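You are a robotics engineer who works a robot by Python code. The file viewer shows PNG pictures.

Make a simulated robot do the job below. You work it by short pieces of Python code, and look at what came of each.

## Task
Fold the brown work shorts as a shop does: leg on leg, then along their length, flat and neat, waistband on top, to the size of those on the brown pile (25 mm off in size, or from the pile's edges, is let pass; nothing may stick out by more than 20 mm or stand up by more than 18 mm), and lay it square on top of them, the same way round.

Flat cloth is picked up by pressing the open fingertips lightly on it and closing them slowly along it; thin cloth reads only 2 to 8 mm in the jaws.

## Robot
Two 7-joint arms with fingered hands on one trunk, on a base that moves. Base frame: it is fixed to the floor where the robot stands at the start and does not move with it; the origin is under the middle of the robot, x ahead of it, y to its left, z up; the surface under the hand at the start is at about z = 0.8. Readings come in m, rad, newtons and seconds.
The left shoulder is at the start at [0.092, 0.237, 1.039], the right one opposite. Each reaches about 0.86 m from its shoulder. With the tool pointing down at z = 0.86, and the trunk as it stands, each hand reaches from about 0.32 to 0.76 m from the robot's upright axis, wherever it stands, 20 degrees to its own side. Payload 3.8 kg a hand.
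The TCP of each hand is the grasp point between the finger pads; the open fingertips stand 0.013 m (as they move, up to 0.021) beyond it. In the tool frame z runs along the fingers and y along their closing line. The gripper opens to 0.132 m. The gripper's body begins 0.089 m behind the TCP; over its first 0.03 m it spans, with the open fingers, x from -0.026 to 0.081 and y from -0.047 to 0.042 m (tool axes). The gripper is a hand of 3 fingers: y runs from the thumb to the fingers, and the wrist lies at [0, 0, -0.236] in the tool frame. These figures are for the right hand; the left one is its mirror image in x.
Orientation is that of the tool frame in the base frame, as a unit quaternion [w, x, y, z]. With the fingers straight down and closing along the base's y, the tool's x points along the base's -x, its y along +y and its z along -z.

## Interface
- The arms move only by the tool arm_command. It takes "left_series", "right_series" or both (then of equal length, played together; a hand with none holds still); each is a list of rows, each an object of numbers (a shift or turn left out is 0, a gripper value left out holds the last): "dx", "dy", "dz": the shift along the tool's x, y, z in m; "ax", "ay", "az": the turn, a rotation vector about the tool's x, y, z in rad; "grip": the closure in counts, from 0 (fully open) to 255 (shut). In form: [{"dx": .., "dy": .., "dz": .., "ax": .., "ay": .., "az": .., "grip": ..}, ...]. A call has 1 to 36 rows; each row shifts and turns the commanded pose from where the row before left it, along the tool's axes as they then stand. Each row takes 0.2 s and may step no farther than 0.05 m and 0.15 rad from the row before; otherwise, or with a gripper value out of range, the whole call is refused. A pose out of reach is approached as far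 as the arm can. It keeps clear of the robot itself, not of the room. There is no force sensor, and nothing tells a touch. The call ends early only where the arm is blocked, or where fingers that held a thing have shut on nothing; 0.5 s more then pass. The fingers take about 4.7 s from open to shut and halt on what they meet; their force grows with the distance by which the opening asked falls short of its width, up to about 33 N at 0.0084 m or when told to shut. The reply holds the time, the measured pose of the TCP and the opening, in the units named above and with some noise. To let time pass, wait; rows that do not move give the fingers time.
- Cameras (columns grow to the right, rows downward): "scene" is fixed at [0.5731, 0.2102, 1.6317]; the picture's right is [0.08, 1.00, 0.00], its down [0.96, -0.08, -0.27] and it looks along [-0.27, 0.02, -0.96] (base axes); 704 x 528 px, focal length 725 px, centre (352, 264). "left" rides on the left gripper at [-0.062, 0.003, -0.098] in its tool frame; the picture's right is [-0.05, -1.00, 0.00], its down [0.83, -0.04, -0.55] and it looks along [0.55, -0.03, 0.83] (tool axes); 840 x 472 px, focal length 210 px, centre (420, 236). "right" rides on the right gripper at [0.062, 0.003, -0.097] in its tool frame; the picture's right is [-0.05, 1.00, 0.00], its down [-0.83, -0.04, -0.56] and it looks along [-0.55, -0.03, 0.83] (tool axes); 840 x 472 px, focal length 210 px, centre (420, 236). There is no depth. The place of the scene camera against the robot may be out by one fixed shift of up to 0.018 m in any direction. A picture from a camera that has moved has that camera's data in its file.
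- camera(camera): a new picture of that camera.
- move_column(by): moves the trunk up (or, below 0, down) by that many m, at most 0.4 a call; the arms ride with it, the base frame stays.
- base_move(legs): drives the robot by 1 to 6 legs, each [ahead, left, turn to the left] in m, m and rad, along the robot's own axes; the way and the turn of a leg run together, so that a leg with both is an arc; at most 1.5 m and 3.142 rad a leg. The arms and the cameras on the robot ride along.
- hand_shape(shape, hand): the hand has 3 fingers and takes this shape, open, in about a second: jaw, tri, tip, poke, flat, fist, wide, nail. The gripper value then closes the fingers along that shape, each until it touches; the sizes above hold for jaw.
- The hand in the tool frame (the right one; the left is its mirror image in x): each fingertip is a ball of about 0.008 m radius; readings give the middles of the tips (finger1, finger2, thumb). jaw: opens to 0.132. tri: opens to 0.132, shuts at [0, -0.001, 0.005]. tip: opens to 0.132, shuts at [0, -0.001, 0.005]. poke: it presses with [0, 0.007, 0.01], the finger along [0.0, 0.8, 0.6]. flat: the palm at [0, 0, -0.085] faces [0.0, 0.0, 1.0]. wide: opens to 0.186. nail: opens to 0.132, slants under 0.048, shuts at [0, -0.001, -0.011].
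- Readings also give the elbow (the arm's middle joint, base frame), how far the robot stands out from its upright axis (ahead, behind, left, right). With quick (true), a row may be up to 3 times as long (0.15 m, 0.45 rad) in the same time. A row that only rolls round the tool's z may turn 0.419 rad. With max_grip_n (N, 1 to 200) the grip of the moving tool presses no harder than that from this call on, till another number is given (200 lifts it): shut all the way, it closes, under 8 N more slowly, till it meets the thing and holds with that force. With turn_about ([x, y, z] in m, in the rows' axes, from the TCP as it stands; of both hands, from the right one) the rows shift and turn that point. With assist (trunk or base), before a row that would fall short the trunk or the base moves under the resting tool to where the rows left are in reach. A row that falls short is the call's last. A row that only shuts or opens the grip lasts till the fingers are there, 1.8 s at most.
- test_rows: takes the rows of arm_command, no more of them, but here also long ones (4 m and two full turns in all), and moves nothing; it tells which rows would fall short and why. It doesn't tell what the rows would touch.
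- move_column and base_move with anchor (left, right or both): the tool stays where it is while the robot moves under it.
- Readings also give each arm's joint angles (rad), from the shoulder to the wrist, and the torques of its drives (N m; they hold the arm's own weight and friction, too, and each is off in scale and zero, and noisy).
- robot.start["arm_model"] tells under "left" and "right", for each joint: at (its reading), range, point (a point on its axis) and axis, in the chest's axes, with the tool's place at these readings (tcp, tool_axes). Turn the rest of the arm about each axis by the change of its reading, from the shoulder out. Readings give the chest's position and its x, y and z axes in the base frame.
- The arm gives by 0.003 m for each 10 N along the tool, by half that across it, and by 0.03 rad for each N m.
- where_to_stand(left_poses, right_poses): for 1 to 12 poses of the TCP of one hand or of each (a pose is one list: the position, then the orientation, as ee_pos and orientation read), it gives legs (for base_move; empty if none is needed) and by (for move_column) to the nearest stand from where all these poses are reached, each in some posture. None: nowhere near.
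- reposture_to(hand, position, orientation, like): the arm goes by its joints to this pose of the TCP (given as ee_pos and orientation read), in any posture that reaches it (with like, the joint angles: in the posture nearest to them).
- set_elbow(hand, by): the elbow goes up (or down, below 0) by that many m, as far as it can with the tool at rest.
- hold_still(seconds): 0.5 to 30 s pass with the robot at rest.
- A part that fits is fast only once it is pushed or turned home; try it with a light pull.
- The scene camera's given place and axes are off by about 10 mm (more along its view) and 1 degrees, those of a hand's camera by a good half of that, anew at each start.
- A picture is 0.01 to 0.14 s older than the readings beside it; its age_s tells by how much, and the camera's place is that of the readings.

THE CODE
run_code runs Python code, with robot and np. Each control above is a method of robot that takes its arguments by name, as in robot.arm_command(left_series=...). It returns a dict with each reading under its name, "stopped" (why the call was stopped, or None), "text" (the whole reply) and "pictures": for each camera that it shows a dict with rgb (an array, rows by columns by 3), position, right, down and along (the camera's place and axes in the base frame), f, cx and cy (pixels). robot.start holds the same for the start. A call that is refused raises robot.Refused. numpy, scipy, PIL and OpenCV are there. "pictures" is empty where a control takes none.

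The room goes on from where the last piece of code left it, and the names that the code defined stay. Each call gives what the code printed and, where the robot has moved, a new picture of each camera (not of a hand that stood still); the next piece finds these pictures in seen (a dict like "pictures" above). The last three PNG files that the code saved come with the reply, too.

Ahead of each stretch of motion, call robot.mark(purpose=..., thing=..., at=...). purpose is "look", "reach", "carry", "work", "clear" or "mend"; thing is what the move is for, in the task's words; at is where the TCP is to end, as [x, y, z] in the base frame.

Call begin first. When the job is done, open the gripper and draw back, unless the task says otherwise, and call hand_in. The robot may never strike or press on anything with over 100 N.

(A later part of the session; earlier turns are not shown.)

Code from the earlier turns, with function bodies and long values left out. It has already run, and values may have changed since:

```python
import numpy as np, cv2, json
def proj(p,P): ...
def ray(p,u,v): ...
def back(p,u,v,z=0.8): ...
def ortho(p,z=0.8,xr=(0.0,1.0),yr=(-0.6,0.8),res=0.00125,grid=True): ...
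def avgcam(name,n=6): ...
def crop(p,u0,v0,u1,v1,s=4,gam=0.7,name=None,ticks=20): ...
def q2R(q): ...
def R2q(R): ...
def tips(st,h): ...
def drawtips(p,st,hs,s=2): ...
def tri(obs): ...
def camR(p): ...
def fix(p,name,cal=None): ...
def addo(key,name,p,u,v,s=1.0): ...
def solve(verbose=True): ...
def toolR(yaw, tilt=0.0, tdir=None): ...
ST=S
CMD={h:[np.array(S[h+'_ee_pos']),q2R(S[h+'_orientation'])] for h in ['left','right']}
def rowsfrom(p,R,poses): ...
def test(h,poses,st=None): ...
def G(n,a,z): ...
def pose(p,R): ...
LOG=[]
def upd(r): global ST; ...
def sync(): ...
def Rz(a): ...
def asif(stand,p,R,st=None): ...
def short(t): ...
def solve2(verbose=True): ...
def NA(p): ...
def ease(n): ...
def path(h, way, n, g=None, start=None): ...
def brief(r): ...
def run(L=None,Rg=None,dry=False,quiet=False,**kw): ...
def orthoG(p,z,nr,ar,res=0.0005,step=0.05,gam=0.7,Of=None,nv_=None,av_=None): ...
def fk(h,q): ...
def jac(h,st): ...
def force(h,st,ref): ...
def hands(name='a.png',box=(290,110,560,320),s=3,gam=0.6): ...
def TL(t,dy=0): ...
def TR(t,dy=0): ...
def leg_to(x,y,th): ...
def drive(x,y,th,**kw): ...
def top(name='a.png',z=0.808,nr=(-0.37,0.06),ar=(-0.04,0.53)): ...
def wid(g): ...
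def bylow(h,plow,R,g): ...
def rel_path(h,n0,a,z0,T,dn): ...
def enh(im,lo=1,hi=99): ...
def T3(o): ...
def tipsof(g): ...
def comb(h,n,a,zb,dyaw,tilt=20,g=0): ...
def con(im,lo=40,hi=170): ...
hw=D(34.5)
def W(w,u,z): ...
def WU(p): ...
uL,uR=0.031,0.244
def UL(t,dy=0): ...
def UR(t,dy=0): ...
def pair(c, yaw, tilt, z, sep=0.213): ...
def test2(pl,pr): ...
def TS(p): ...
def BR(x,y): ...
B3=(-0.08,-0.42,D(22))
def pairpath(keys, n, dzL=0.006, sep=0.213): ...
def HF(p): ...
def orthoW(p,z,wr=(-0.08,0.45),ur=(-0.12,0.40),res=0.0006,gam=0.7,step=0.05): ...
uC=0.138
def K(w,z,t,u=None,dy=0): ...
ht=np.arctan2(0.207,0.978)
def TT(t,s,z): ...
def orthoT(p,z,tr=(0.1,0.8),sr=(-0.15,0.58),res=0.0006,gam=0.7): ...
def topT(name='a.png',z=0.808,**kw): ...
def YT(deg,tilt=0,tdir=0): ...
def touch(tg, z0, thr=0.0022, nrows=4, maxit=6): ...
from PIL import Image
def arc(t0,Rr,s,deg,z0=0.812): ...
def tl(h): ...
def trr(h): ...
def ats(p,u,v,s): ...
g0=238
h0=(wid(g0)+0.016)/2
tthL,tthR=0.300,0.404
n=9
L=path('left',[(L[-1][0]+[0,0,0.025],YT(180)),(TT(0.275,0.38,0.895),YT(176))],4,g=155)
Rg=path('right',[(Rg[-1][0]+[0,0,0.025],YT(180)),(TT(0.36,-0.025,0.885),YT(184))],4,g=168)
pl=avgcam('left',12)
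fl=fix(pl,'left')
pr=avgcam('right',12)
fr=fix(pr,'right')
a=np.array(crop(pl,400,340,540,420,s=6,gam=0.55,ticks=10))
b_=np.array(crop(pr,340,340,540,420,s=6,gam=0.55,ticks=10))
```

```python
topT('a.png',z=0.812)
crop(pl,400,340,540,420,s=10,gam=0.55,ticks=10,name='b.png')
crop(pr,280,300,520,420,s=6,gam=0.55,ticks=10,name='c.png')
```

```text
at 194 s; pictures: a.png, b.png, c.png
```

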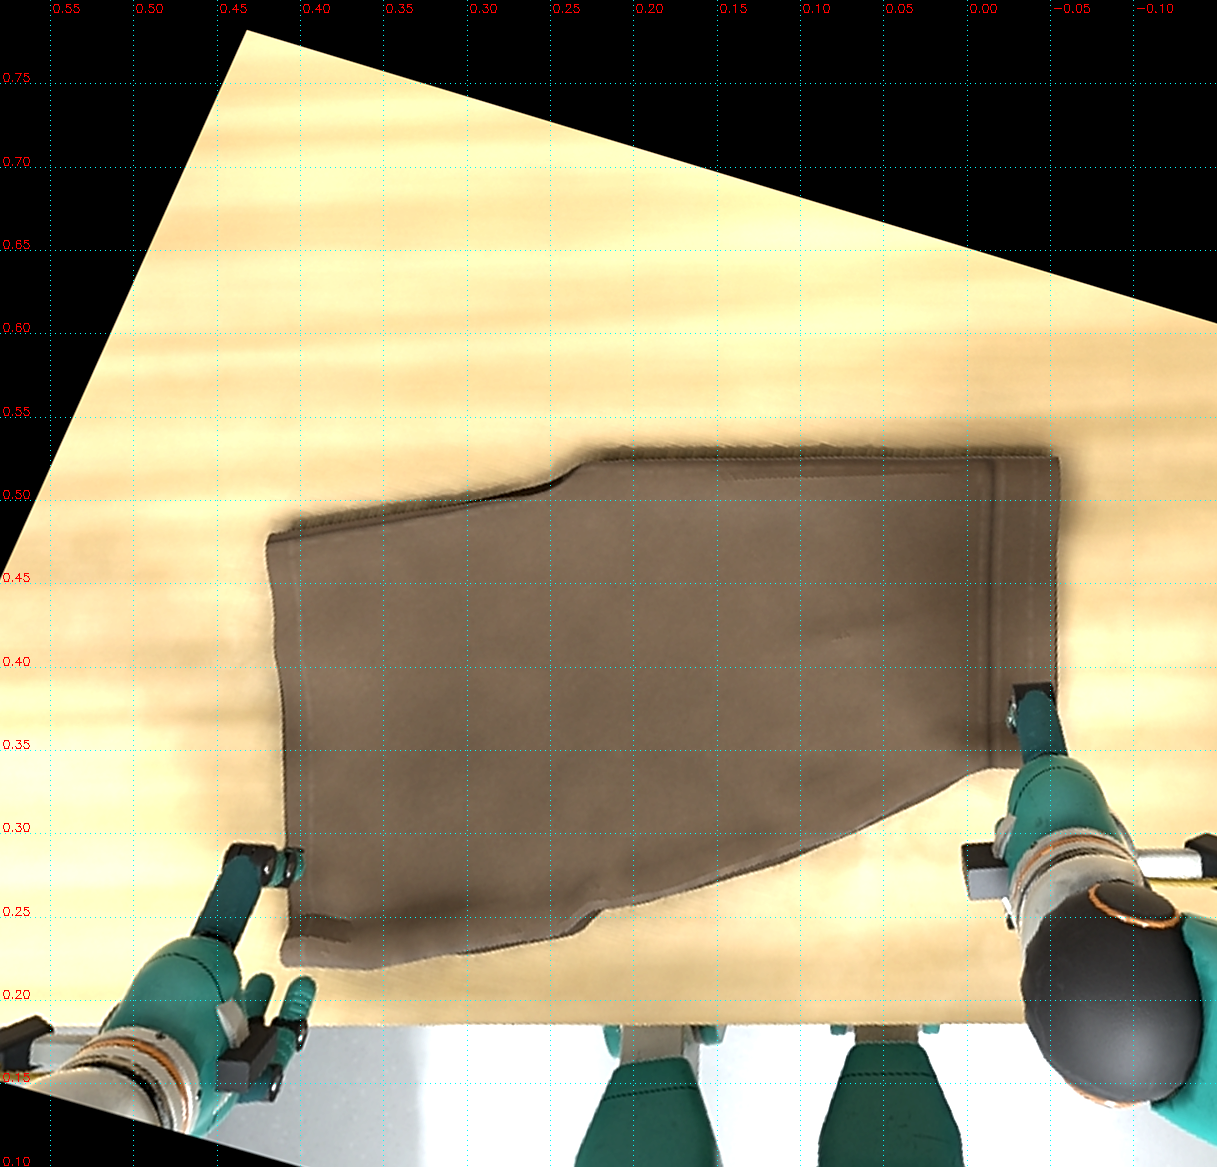

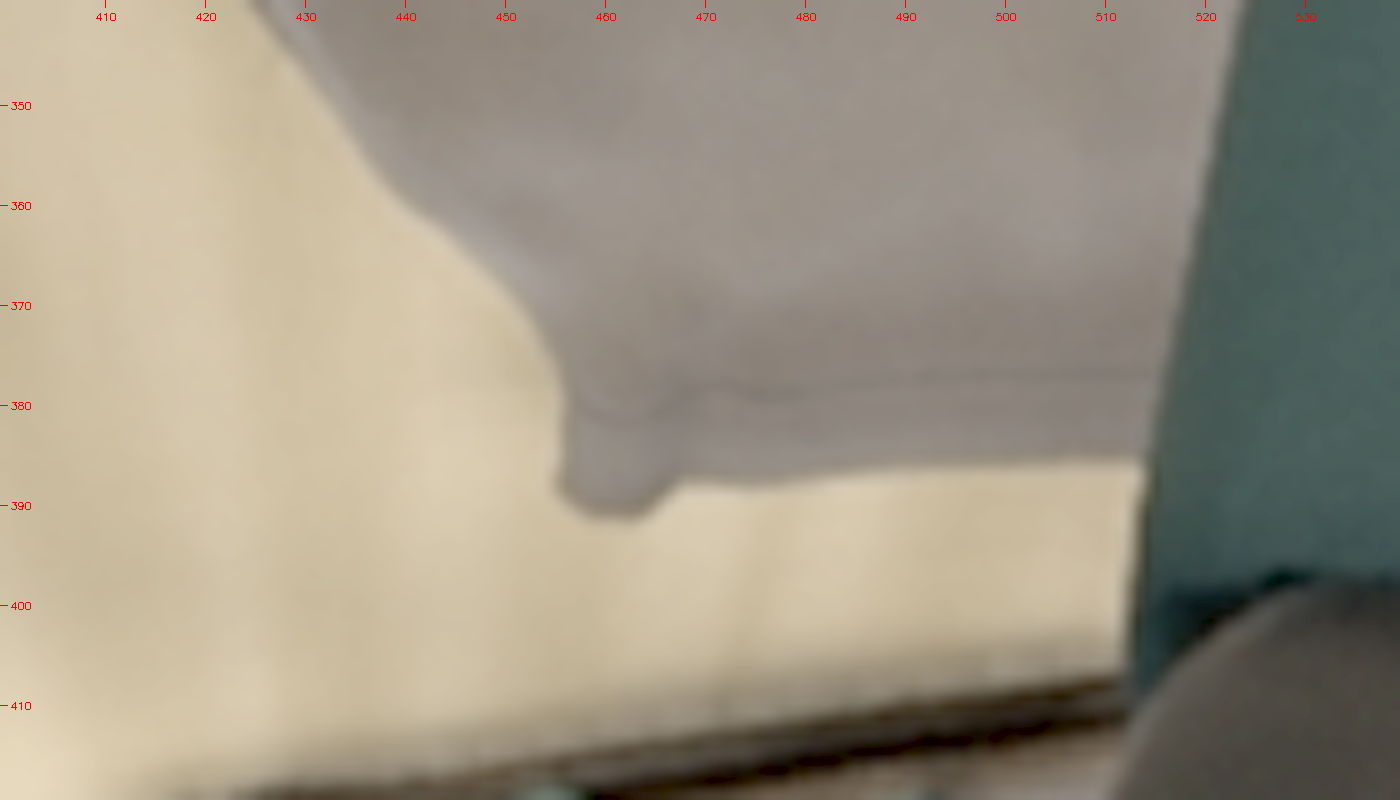

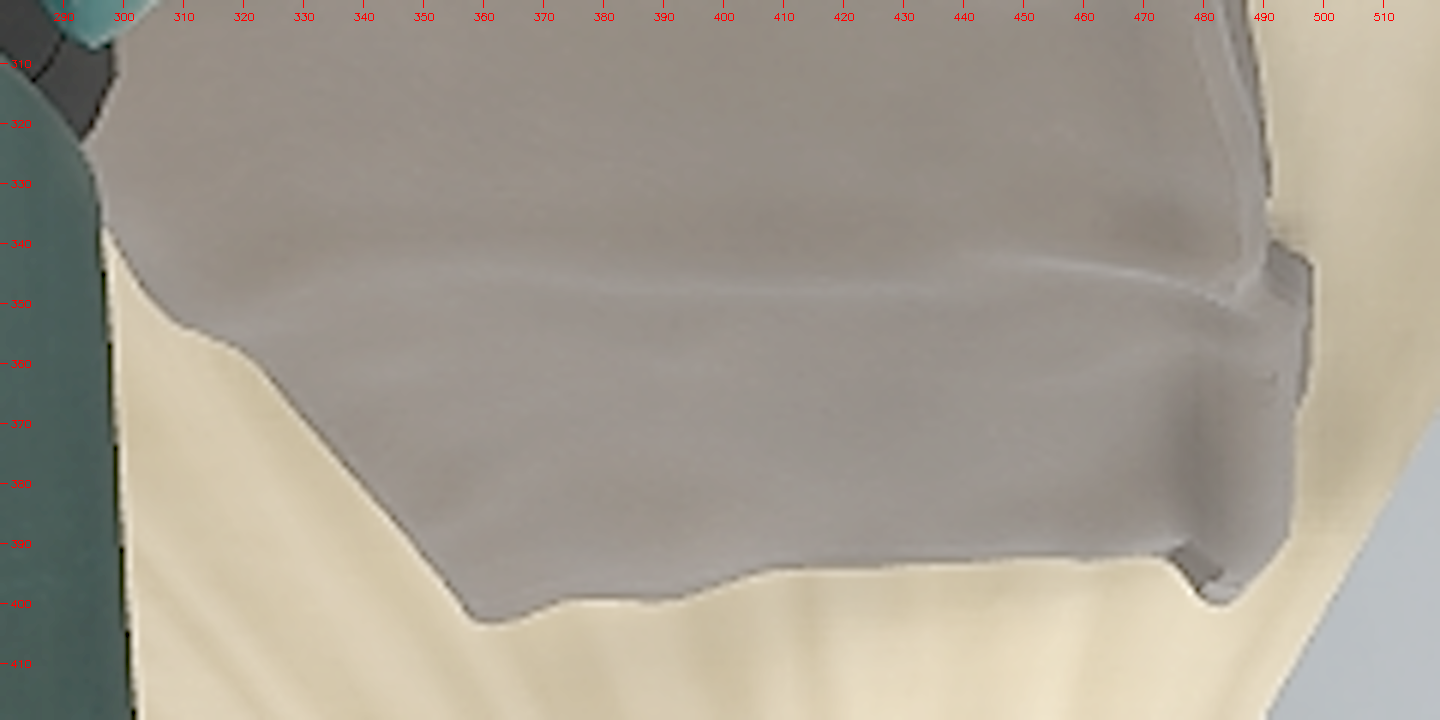

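```python
seenw={}
for e in LOG:
    try:
        for h in ('left','right'):
            w=e[h+'_width']; tp=e[h+'_fingertips']
            seenw.setdefault((h,round(w,2)),[]).append([tp[0][2],tp[1][2],tp[2][2],tp[0][1],tp[2][1]])
    except Exception as ex:
        pass
for k in sorted(seenw): print(k,len(seenw[k]),np.round(np.mean(seenw[k],0),4))
sF=0.210; tLg=0.483; tRg=0.298
L=path('left',[(TT(0.38,0.30,0.905),YT(135)),(TT(tLg,sF,0.875),YT(92)),(TT(tLg,sF,0.84),YT(90))],16,g=0)
Rg=path('right',[(TT(0.33,0.08,0.90),YT(225)),(TT(tRg,sF-0.003,0.872),YT(268)),(TT(tRg,sF,0.837),YT(270))],16,g=0)
print(short(test2(L,Rg)))
print([round(float(np.linalg.norm(a[0]-b_[0])),3) for a,b_ in zip(L,Rg)])
for ps_,h in ((L,'left'),(Rg,'right')):
    rows=rowsfrom(*CMD[h],ps_); print(max(np.linalg.norm([r_['ax'],r_['ay'],r_['az']]) for r_ in rows))
print(W(0,0,0),TS(W(0,0,0)),hw,ht,B3,uL,uR,uC)
import dis
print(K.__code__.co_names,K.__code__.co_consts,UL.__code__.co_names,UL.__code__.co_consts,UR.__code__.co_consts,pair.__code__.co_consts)
```

```text
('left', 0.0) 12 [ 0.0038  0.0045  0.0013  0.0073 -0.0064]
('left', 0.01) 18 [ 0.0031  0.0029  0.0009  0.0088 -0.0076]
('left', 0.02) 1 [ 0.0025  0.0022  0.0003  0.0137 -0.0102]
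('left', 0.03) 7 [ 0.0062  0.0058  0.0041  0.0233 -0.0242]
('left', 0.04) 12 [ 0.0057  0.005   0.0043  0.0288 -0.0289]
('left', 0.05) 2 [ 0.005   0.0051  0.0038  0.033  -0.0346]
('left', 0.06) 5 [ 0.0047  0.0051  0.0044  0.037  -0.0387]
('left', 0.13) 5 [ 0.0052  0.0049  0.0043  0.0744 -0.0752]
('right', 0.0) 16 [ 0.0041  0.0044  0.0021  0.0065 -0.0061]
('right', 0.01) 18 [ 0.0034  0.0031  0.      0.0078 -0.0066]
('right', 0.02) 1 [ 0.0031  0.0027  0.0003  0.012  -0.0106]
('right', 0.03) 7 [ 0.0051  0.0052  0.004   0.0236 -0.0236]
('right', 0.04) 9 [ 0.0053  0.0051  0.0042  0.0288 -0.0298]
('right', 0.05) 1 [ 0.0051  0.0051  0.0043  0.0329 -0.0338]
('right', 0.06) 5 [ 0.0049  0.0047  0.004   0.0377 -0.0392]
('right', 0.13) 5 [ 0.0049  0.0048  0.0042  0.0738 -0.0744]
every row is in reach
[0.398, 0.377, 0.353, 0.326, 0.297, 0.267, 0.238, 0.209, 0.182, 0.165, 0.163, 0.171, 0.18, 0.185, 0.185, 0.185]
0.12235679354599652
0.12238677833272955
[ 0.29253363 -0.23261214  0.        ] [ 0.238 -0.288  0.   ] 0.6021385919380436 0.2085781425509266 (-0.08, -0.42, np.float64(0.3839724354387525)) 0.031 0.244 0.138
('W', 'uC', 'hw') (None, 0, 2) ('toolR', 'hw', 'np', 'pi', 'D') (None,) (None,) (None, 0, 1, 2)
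at 194 s; pictures: scene
```

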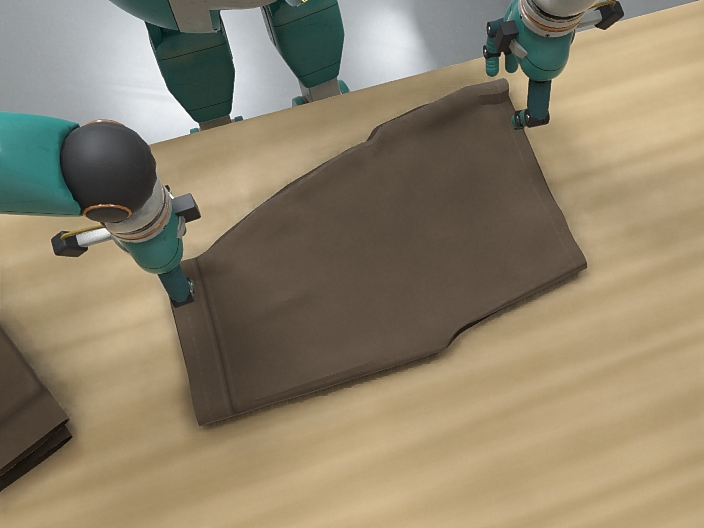

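```python
sF=0.210; tLg=0.482; tRg=0.302
L=path('left',[(TT(0.41,0.33,0.905),YT(135)),(TT(tLg+0.004,sF+0.012,0.882),YT(95)),(TT(tLg,sF,0.85),YT(90)),(TT(tLg,sF,0.829),YT(90))],19,g=0)
Rg=path('right',[(TT(0.315,0.07,0.90),YT(225)),(TT(tRg-0.003,sF-0.012,0.877),YT(265)),(TT(tRg,sF,0.845),YT(270)),(TT(tRg,sF,0.823),YT(270))],19,g=0)
print(short(test2(L,Rg)))
print([round(float(np.linalg.norm(a[0]-b_[0])),3) for a,b_ in zip(L,Rg)])
ps0=avgcam('scene',8)
robot.mark(purpose="reach", thing="brown work shorts", at=[float(v) for v in L[-1][0]])
r=run(L,Rg)
ref0=dict(ST)
```

```text
every row is in reach
[0.404, 0.391, 0.376, 0.36, 0.343, 0.325, 0.307, 0.29, 0.273, 0.255, 0.236, 0.219, 0.208, 0.2, 0.195, 0.189, 0.182, 0.18, 0.18]
t=198.4 stopped=None base=[-0.0681, 0.1153, 0.282] chest=[-0.0554, 0.1206, 1.1476]
 left p=[0.4301, 0.3051, 0.8292] err=[ 2.  -0.2  0.2] rot=[-0.002 -0.002 -0.   ] w=0.1313 tips=[[-0.0122, 0.0741, 0.0055], [0.0122, 0.0732, 0.0062], [0.0005, -0.0743, 0.0047]]
    q=[1.669, 0.609, -1.391, 1.368, -1.641, 1.395, -0.531] tq=[16.78, 4.9, 6.52, 0.7, -0.08, -0.13, 0.05] elbow=[0.211, 0.5021, 1.12]
 right p=[0.2521, 0.2666, 0.823] err=[ 0.1 -1.4  0. ] rot=[0.004 0.    0.002] w=0.1313 tips=[[0.0123, 0.0735, 0.0049], [-0.0116, 0.0746, 0.005], [-0.0004, -0.0745, 0.004]]
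    q=[1.963, 0.435, -1.733, 1.841, -1.564, 1.114, 0.295] tq=[13.46, 5.34, 5.03, -0.4, 0.13, -0.13, 0.16] elbow=[0.3561, 0.0168, 1.189]
at 198 s; pictures: scene, right, left
```

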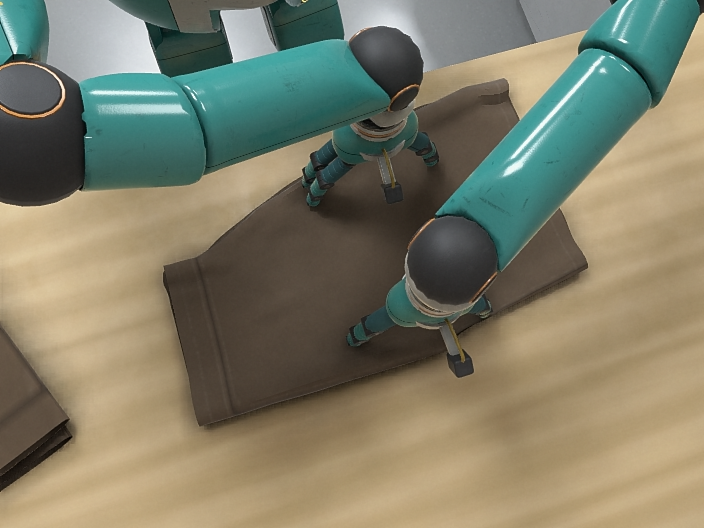

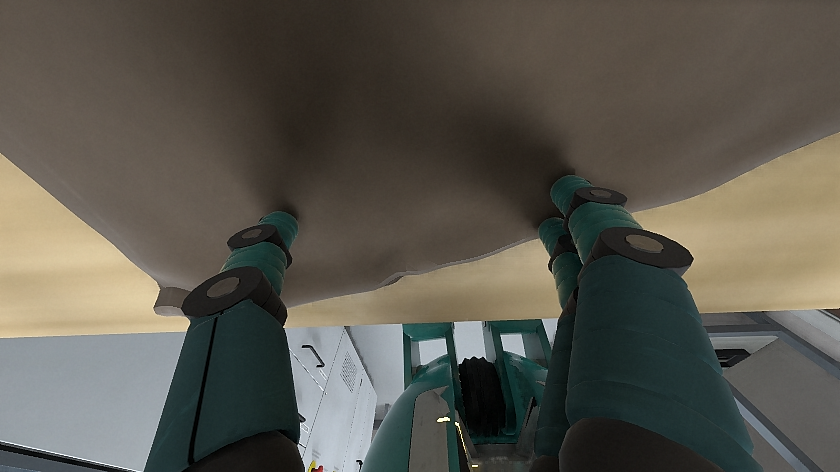

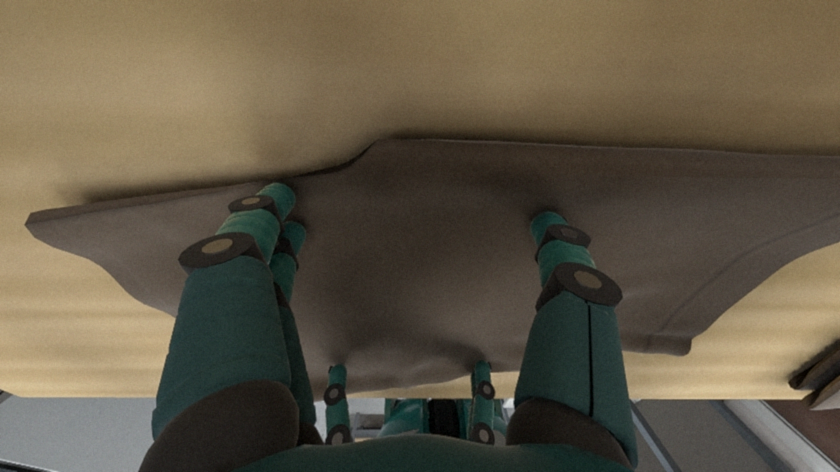

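```python
zL,zR=0.8215,0.8145
L=path('left',[(TT(tLg,sF,zL),YT(90))],2,g=0); Rg=path('right',[(TT(tRg,sF,zR),YT(270))],2,g=0)
r=run(L,Rg)
for h in ('left','right'):
    print(h,np.round(force(h,ST,ref0),1))
pl=avgcam('left',4); pr=avgcam('right',4)
a=crop(pl,200,130,640,300,s=3,gam=0.55,name='a.png'); b_=crop(pr,200,130,640,330,s=3,gam=0.55,name='b.png')
```

```text
t=199.3 stopped=None base=[-0.0682, 0.1153, 0.282] chest=[-0.056, 0.12, 1.1477]
 left p=[0.43, 0.3046, 0.824] err=[ 1.9 -0.7  2.5] rot=[ 0.004 -0.002 -0.   ] w=0.1313 tips=[[-0.0122, 0.0741, 0.0055], [0.0123, 0.0748, 0.0047], [0.0005, -0.0743, 0.0047]]
    q=[1.662, 0.602, -1.398, 1.358, -1.648, 1.388, -0.531] tq=[15.23, 4.07, 4.82, -0.13, -0.09, -0.04, 0.05] elbow=[0.2109, 0.4999, 1.1172]
 right p=[0.252, 0.2669, 0.8161] err=[ 0.  -1.1  1.6] rot=[ 0.004 -0.002  0.004] w=0.1313 tips=[[0.0112, 0.076, 0.0047], [-0.0116, 0.0746, 0.005], [-0.0004, -0.0745, 0.004]]
    q=[1.951, 0.424, -1.742, 1.831, -1.578, 1.108, 0.295] tq=[12.8, 4.15, 4.26, 0.06, 0.35, -0.11, 0.19] elbow=[0.3561, 0.019, 1.1848]

left [-1.3  0.1  4.8]
right [1.3 0.1 2.3]
at 199 s; pictures: scene, right, left, a.png, b.png
```

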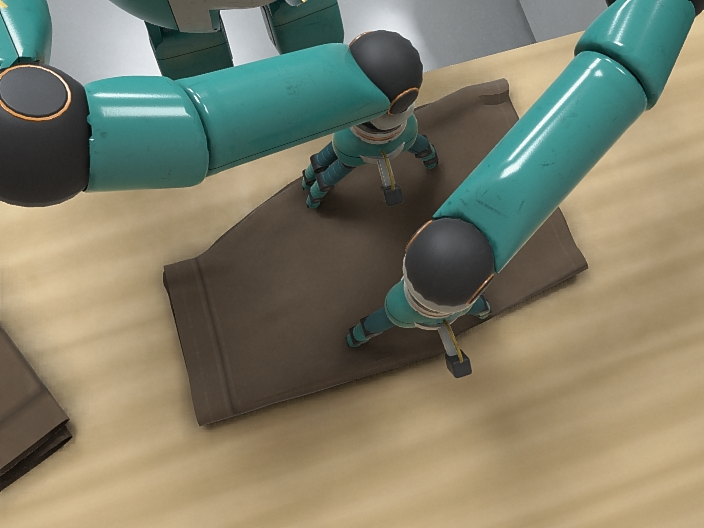

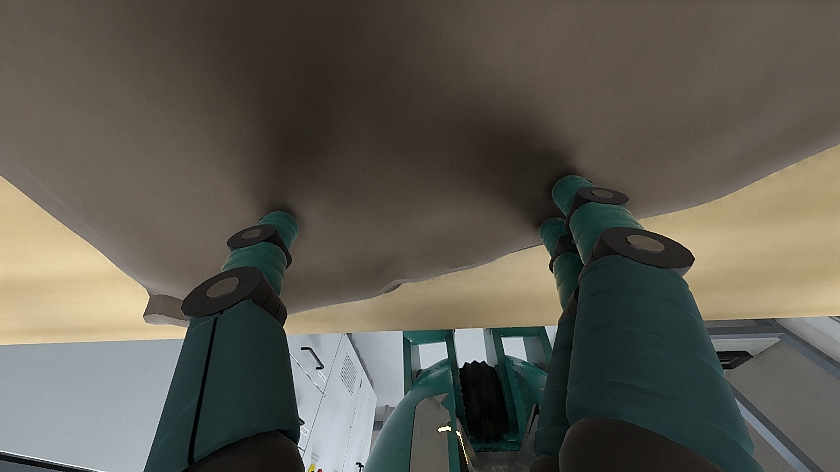

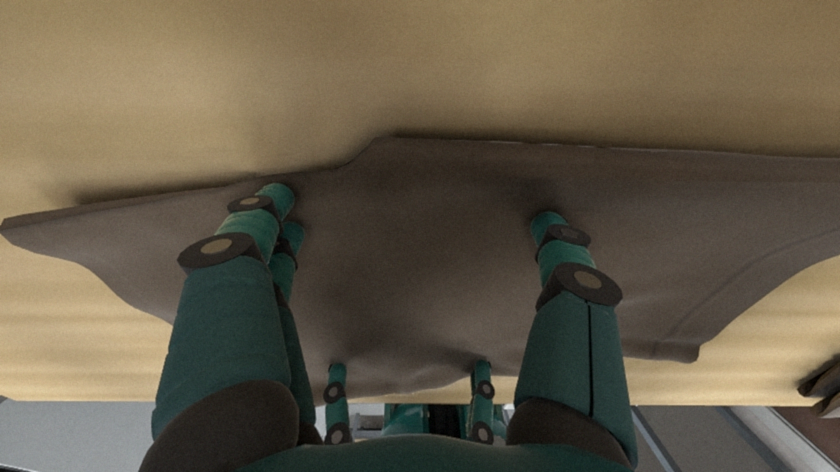

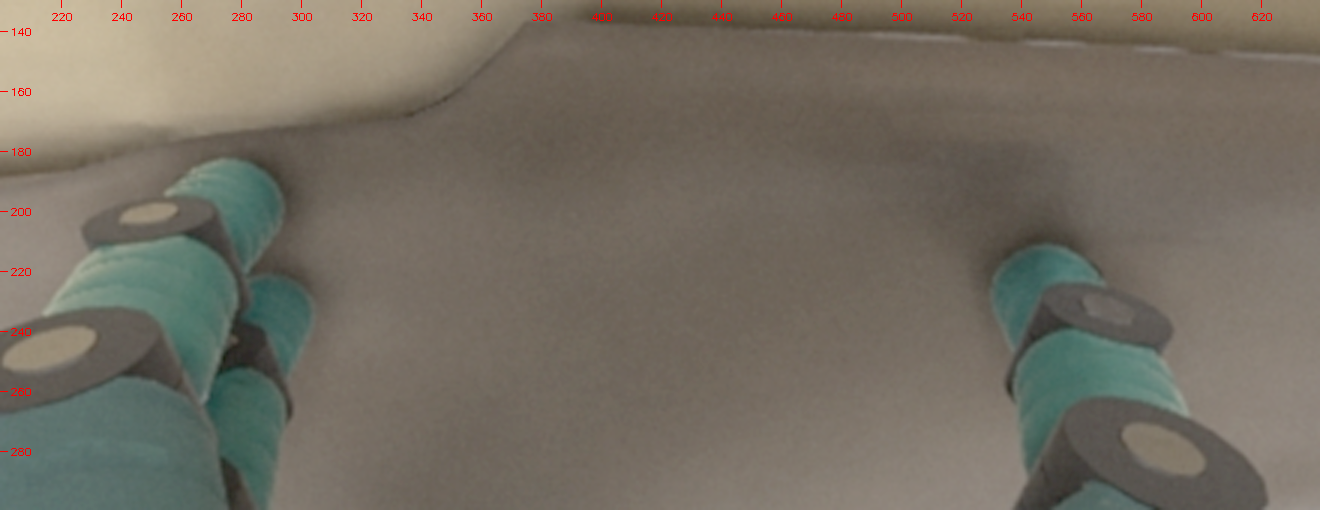

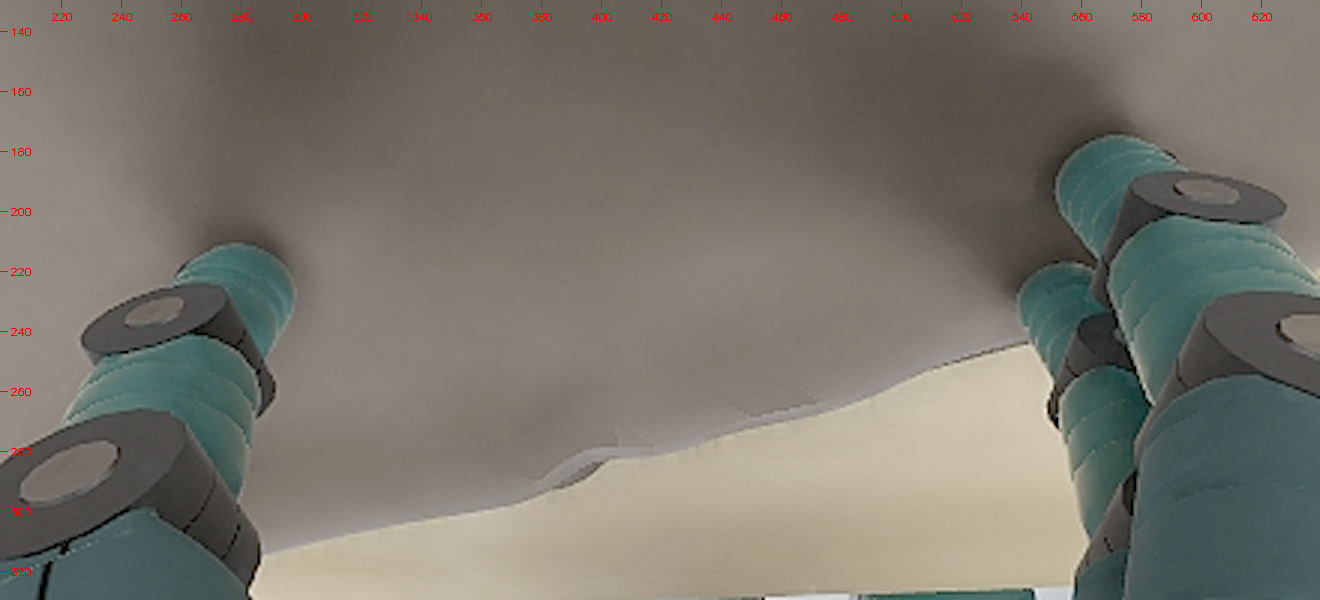

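```python
zL,zR=0.821,0.8128
robot.mark(purpose="work", thing="brown work shorts", at=[float(v) for v in TT(tLg,sF,zL)])
gs=[0]+list(range(9,91,9))
L=[(TT(tLg,sF,zL),YT(90),g) for g in gs]; Rg=[(TT(tRg,sF,zR),YT(270),g) for g in gs]
r=run(L,Rg,max_grip_n=200)
for h in ('left','right'):
    print(h,np.round(force(h,ST,ref0),1))
ps=avgcam('scene',6)
im=orthoT(fix(ps,'scene'),0.812,tr=(0.18,0.58),sr=(-0.09,0.46),res=0.0004,gam=0.6)
Image.fromarray(np.array(im).astype(np.uint8)).save('a.png')
```

```text
t=207.5 stopped=None base=[-0.0682, 0.1153, 0.282] chest=[-0.0561, 0.1203, 1.1476]
 left p=[0.4293, 0.305, 0.8241] err=[ 1.2 -0.3  3.1] rot=[ 0.    -0.004 -0.   ] w=0.0262 tips=[[-0.0122, 0.0187, 0.0041], [0.0112, 0.0209, 0.0036], [0.0005, -0.0178, 0.0032]]
    q=[1.66, 0.606, -1.396, 1.363, -1.648, 1.386, -0.531] tq=[15.49, 4.47, 5.47, 0.43, 0.02, -0.25, 0.01] elbow=[0.211, 0.501, 1.1162]
 right p=[0.2514, 0.2676, 0.8161] err=[-0.6 -0.4  3.3] rot=[-0.002 -0.002  0.004] w=0.0917 tips=[[0.0118, 0.0538, 0.005], [-0.0112, 0.0551, 0.0055], [-0.0003, -0.0543, 0.0039]]
    q=[1.953, 0.421, -1.742, 1.827, -1.576, 1.112, 0.297] tq=[11.69, 4.49, 2.78, 0.09, 0.24, 0.13, 0.19] elbow=[0.355, 0.021, 1.185]

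left [-0.5  0.2  3.2]
right [0.4 1.4 5.3]
at 208 s; pictures: scene, right, left, a.png
```

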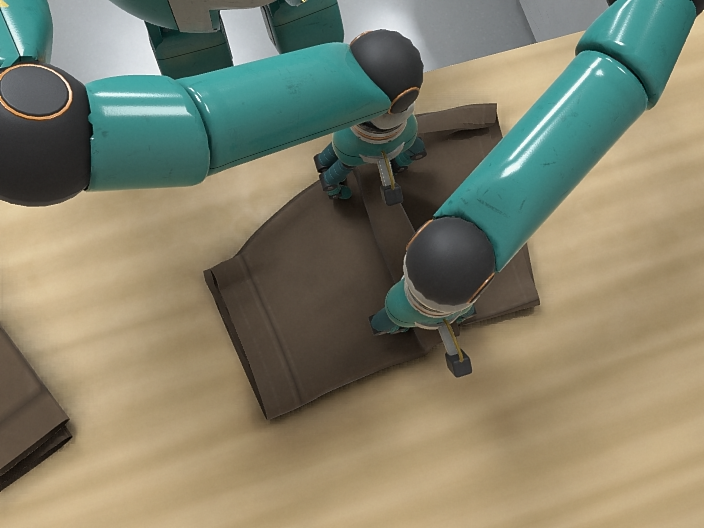

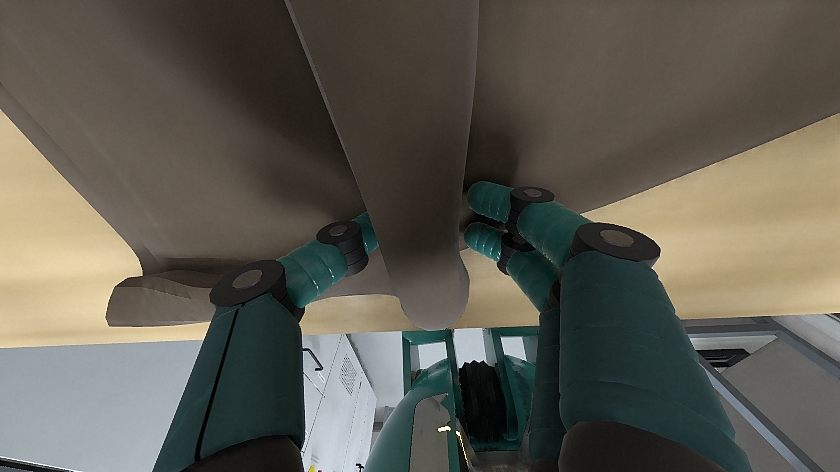

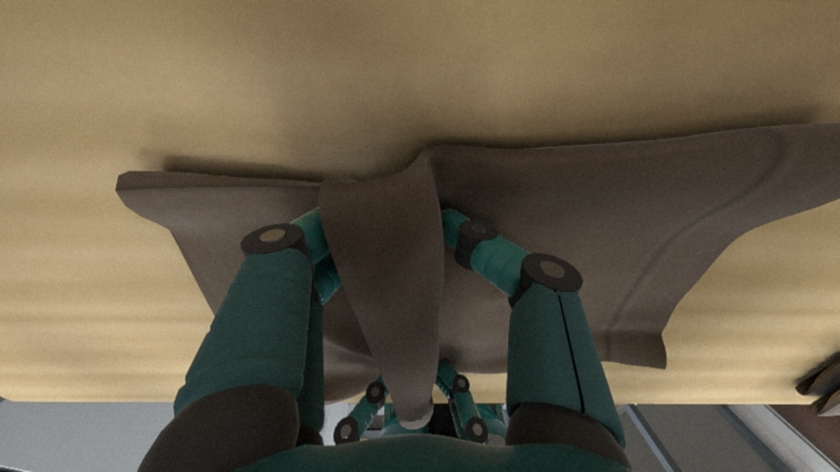

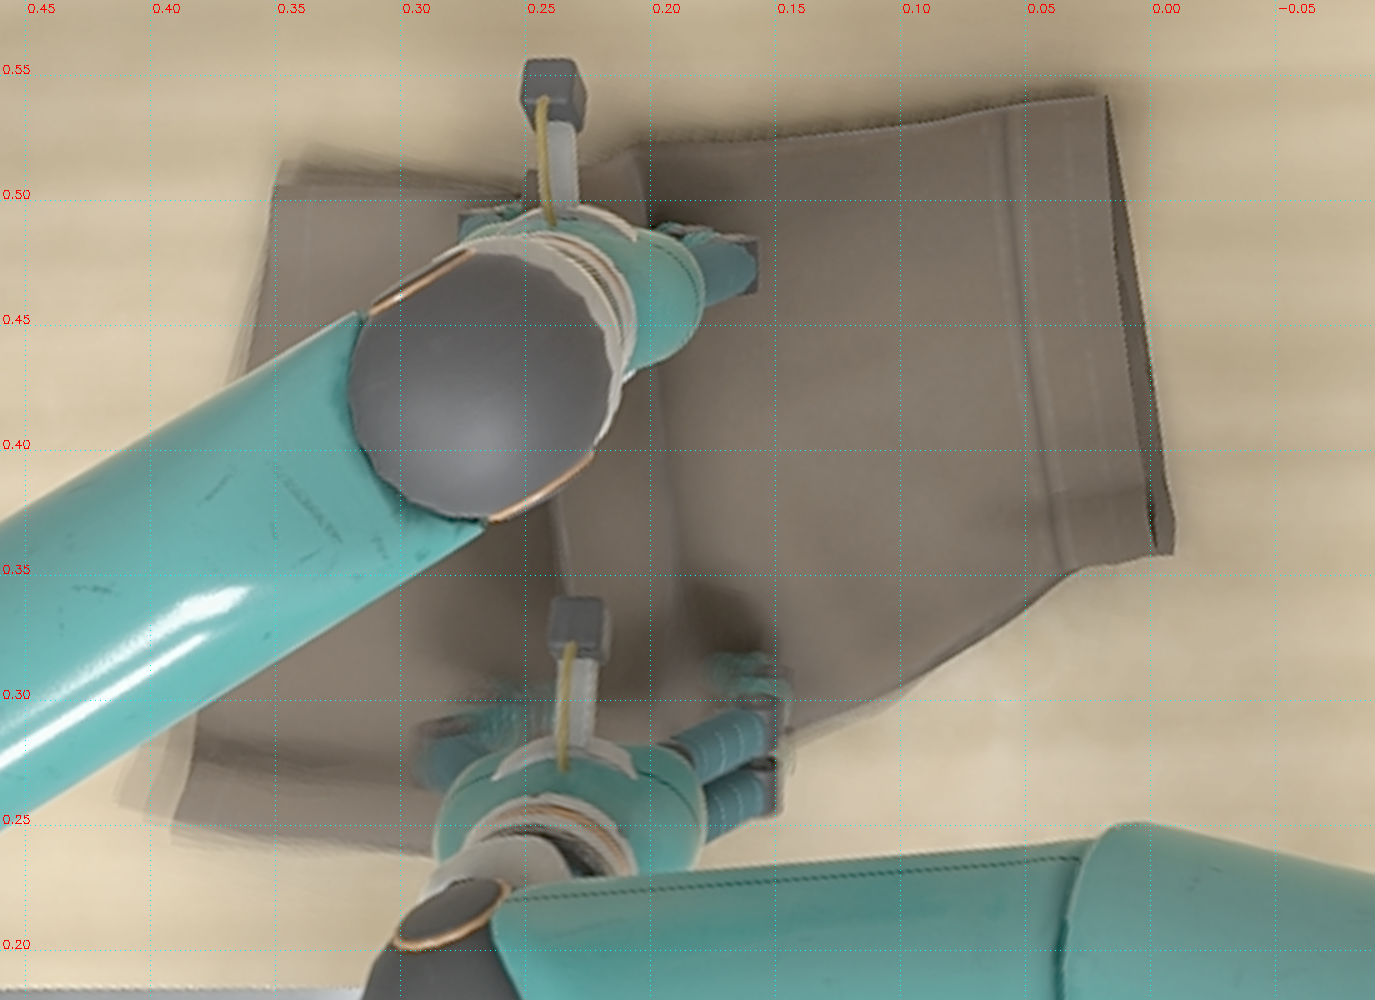

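```python
print(r['text'][:1500])
pl=avgcam('left',2); pr=avgcam('right',2)
ps=avgcam('scene',4)
im=orthoT(fix(ps,'scene'),0.812,tr=(0.18,0.58),sr=(-0.09,0.46),res=0.0004,gam=0.6)
Image.fromarray(np.array(im).astype(np.uint8)).save('a.png')
hands('b.png',box=(260,110,580,440),s=3)
```

```text
time: 207.5
left_ee_pos: [0.4293, 0.305, 0.8241]
left_orientation: [0.002, -0.104, 0.995, 0.0]
left_width: 0.0262
left_shape: jaw
left_fingertips: [[-0.0122, 0.0187, 0.0041], [0.0112, 0.0209, 0.0036], [0.0005, -0.0178, 0.0032]]
left_joint angles: [1.66, 0.606, -1.396, 1.363, -1.648, 1.386, -0.531]
left_joint torques: [15.49, 4.47, 5.47, 0.43, 0.02, -0.25, 0.01]
left_elbow: [0.211, 0.501, 1.1162]
right_ee_pos: [0.2514, 0.2676, 0.8161]
right_orientation: [0.001, 0.994, 0.106, 0.001]
right_width: 0.0917
right_shape: jaw
right_fingertips: [[0.0118, 0.0538, 0.005], [-0.0112, 0.0551, 0.0055], [-0.0003, -0.0543, 0.0039]]
right_joint angles: [1.953, 0.421, -1.742, 1.827, -1.576, 1.112, 0.297]
right_joint torques: [11.69, 4.49, 2.78, 0.09, 0.24, 0.13, 0.19]
right_elbow: [0.355, 0.021, 1.185]
left joints allow a turn about the tool's z of: [2.443, -3.491]
right joints allow a turn about the tool's z of: [2.618, -3.142]
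trunk travel left (down, up): [-0.443, 0.039]
robot x, y, heading: [-0.0682, 0.1153, 0.282]
stands out: [0.62, 0.28, 0.36, 0.3]
chest position: [-0.0561, 0.1203, 1.1476]
chest axes: [[0.9209, 0.265, -0.286], [-0.2766, 0.961, -0.0002], [0.2748, 0.0792, 0.9582]]
at 209 s; pictures: a.png, b.png
```

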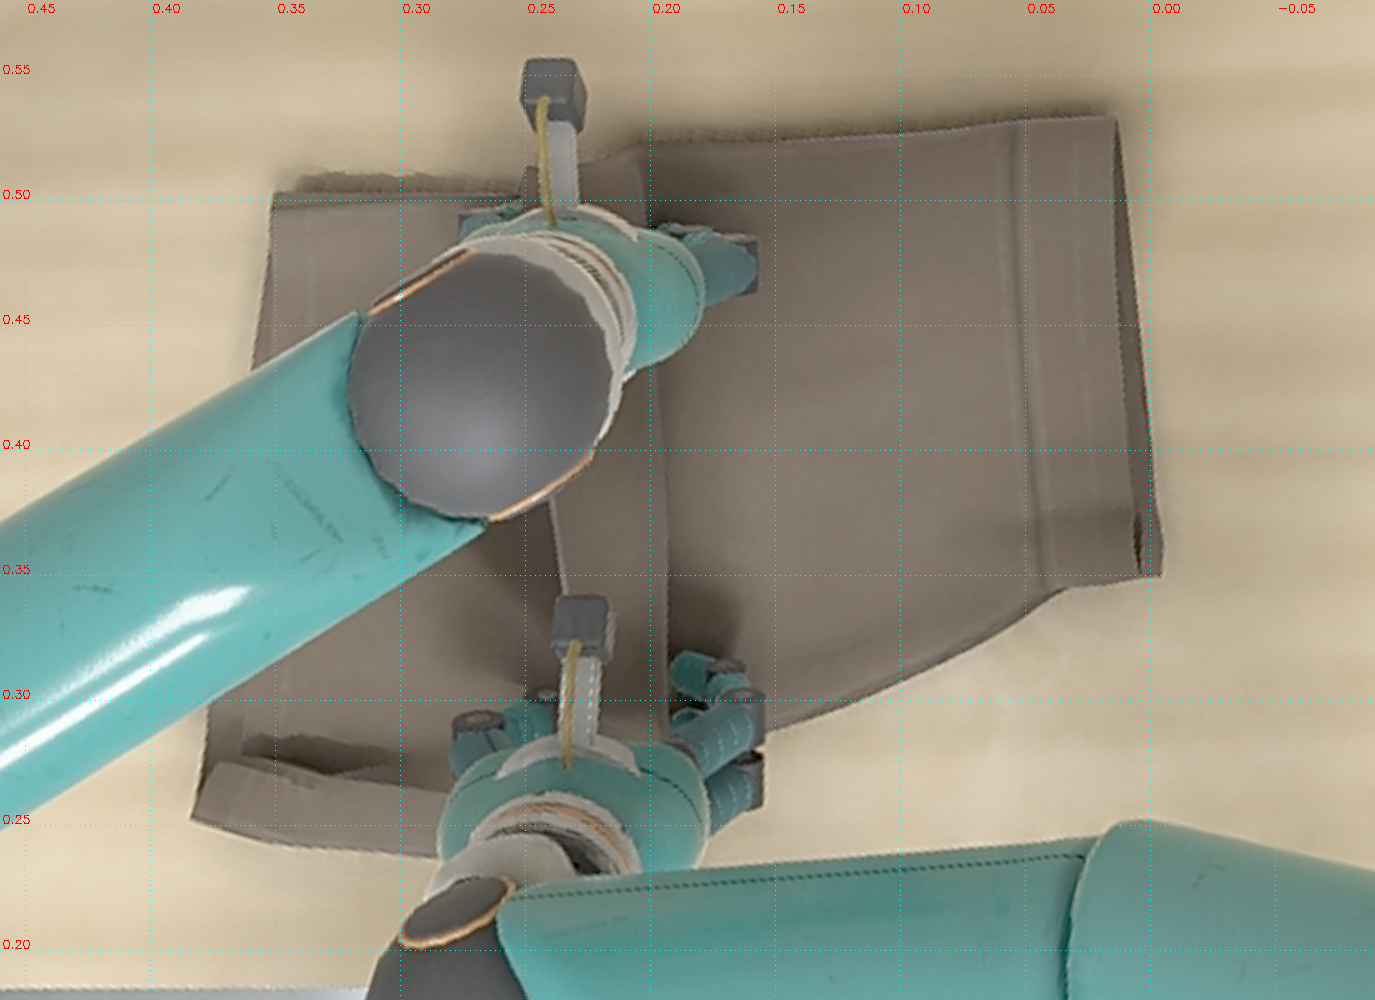

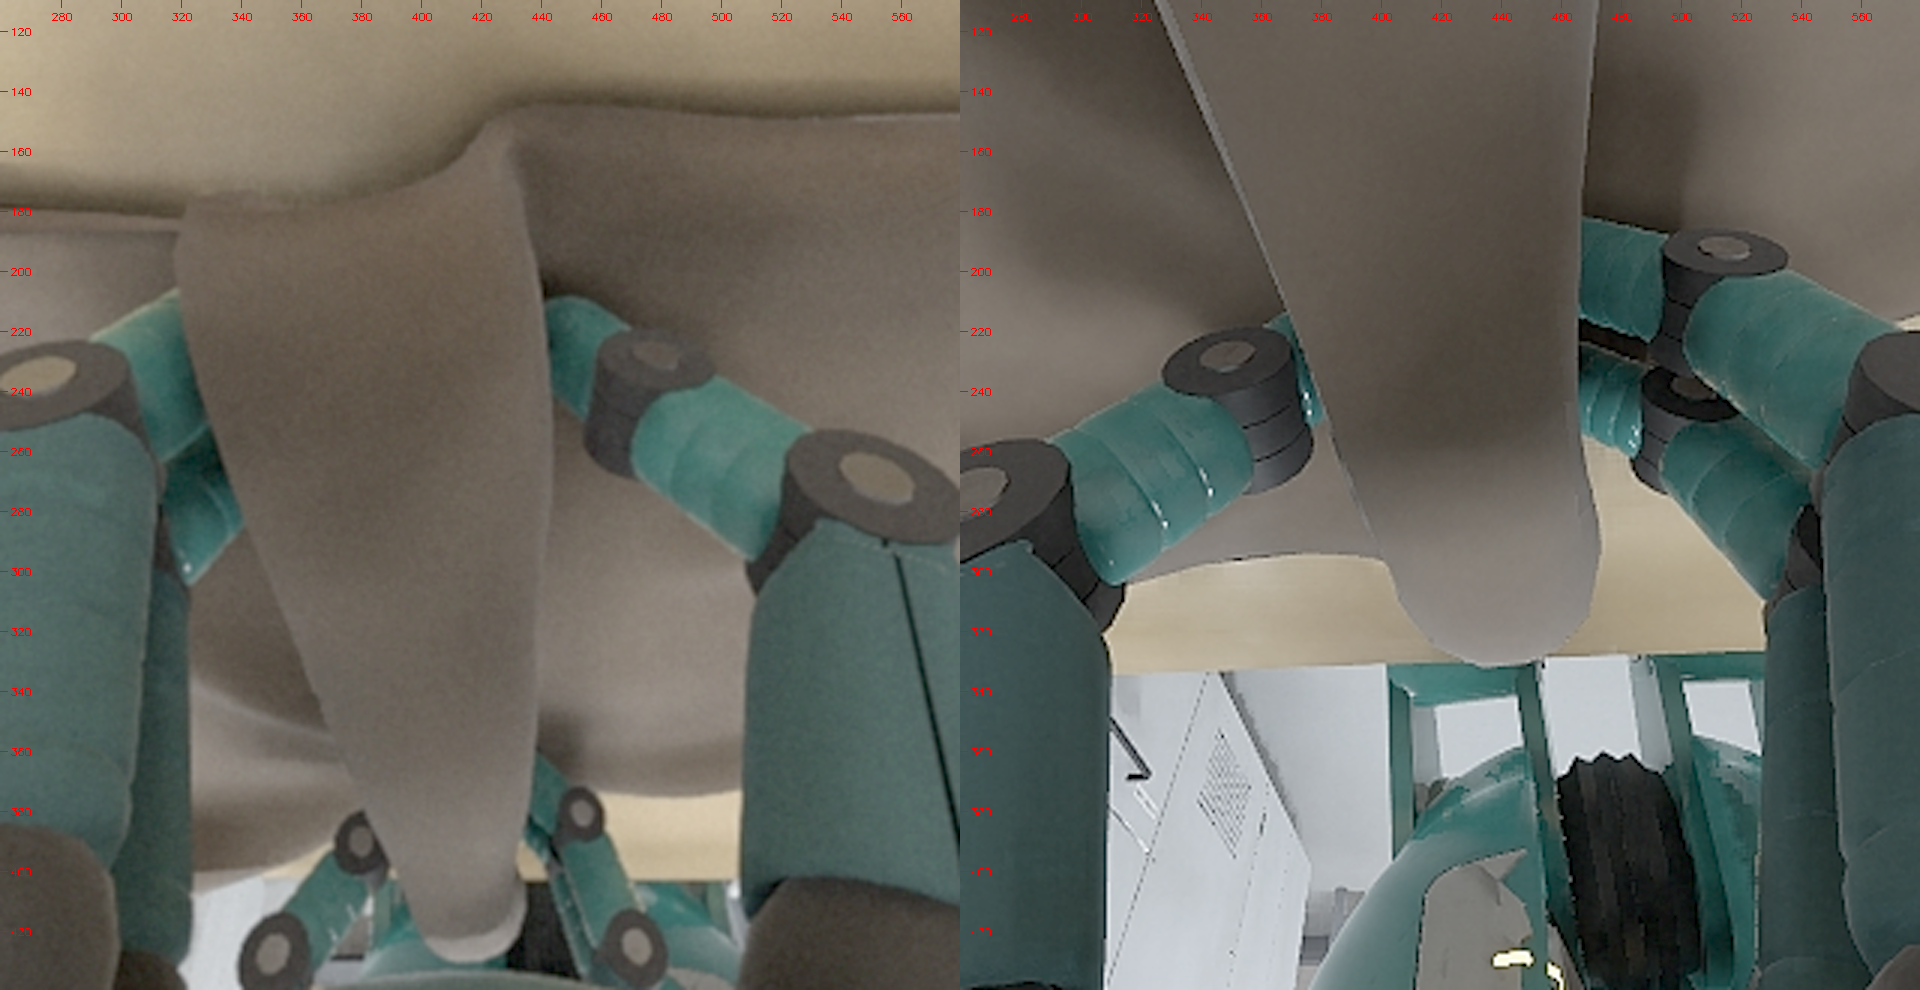

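```python
ps=avgcam('scene',12); pr=avgcam('right',8); pl=avgcam('left',8)
crop(ps,400,85,560,345,s=5,gam=0.55,name='a.png')
crop(pr,0,60,420,360,s=3,gam=0.55,name='b.png')
crop(pl,90,140,420,420,s=4,gam=0.55,name='c.png')
```

```text
at 209 s; pictures: a.png, b.png, c.png
```

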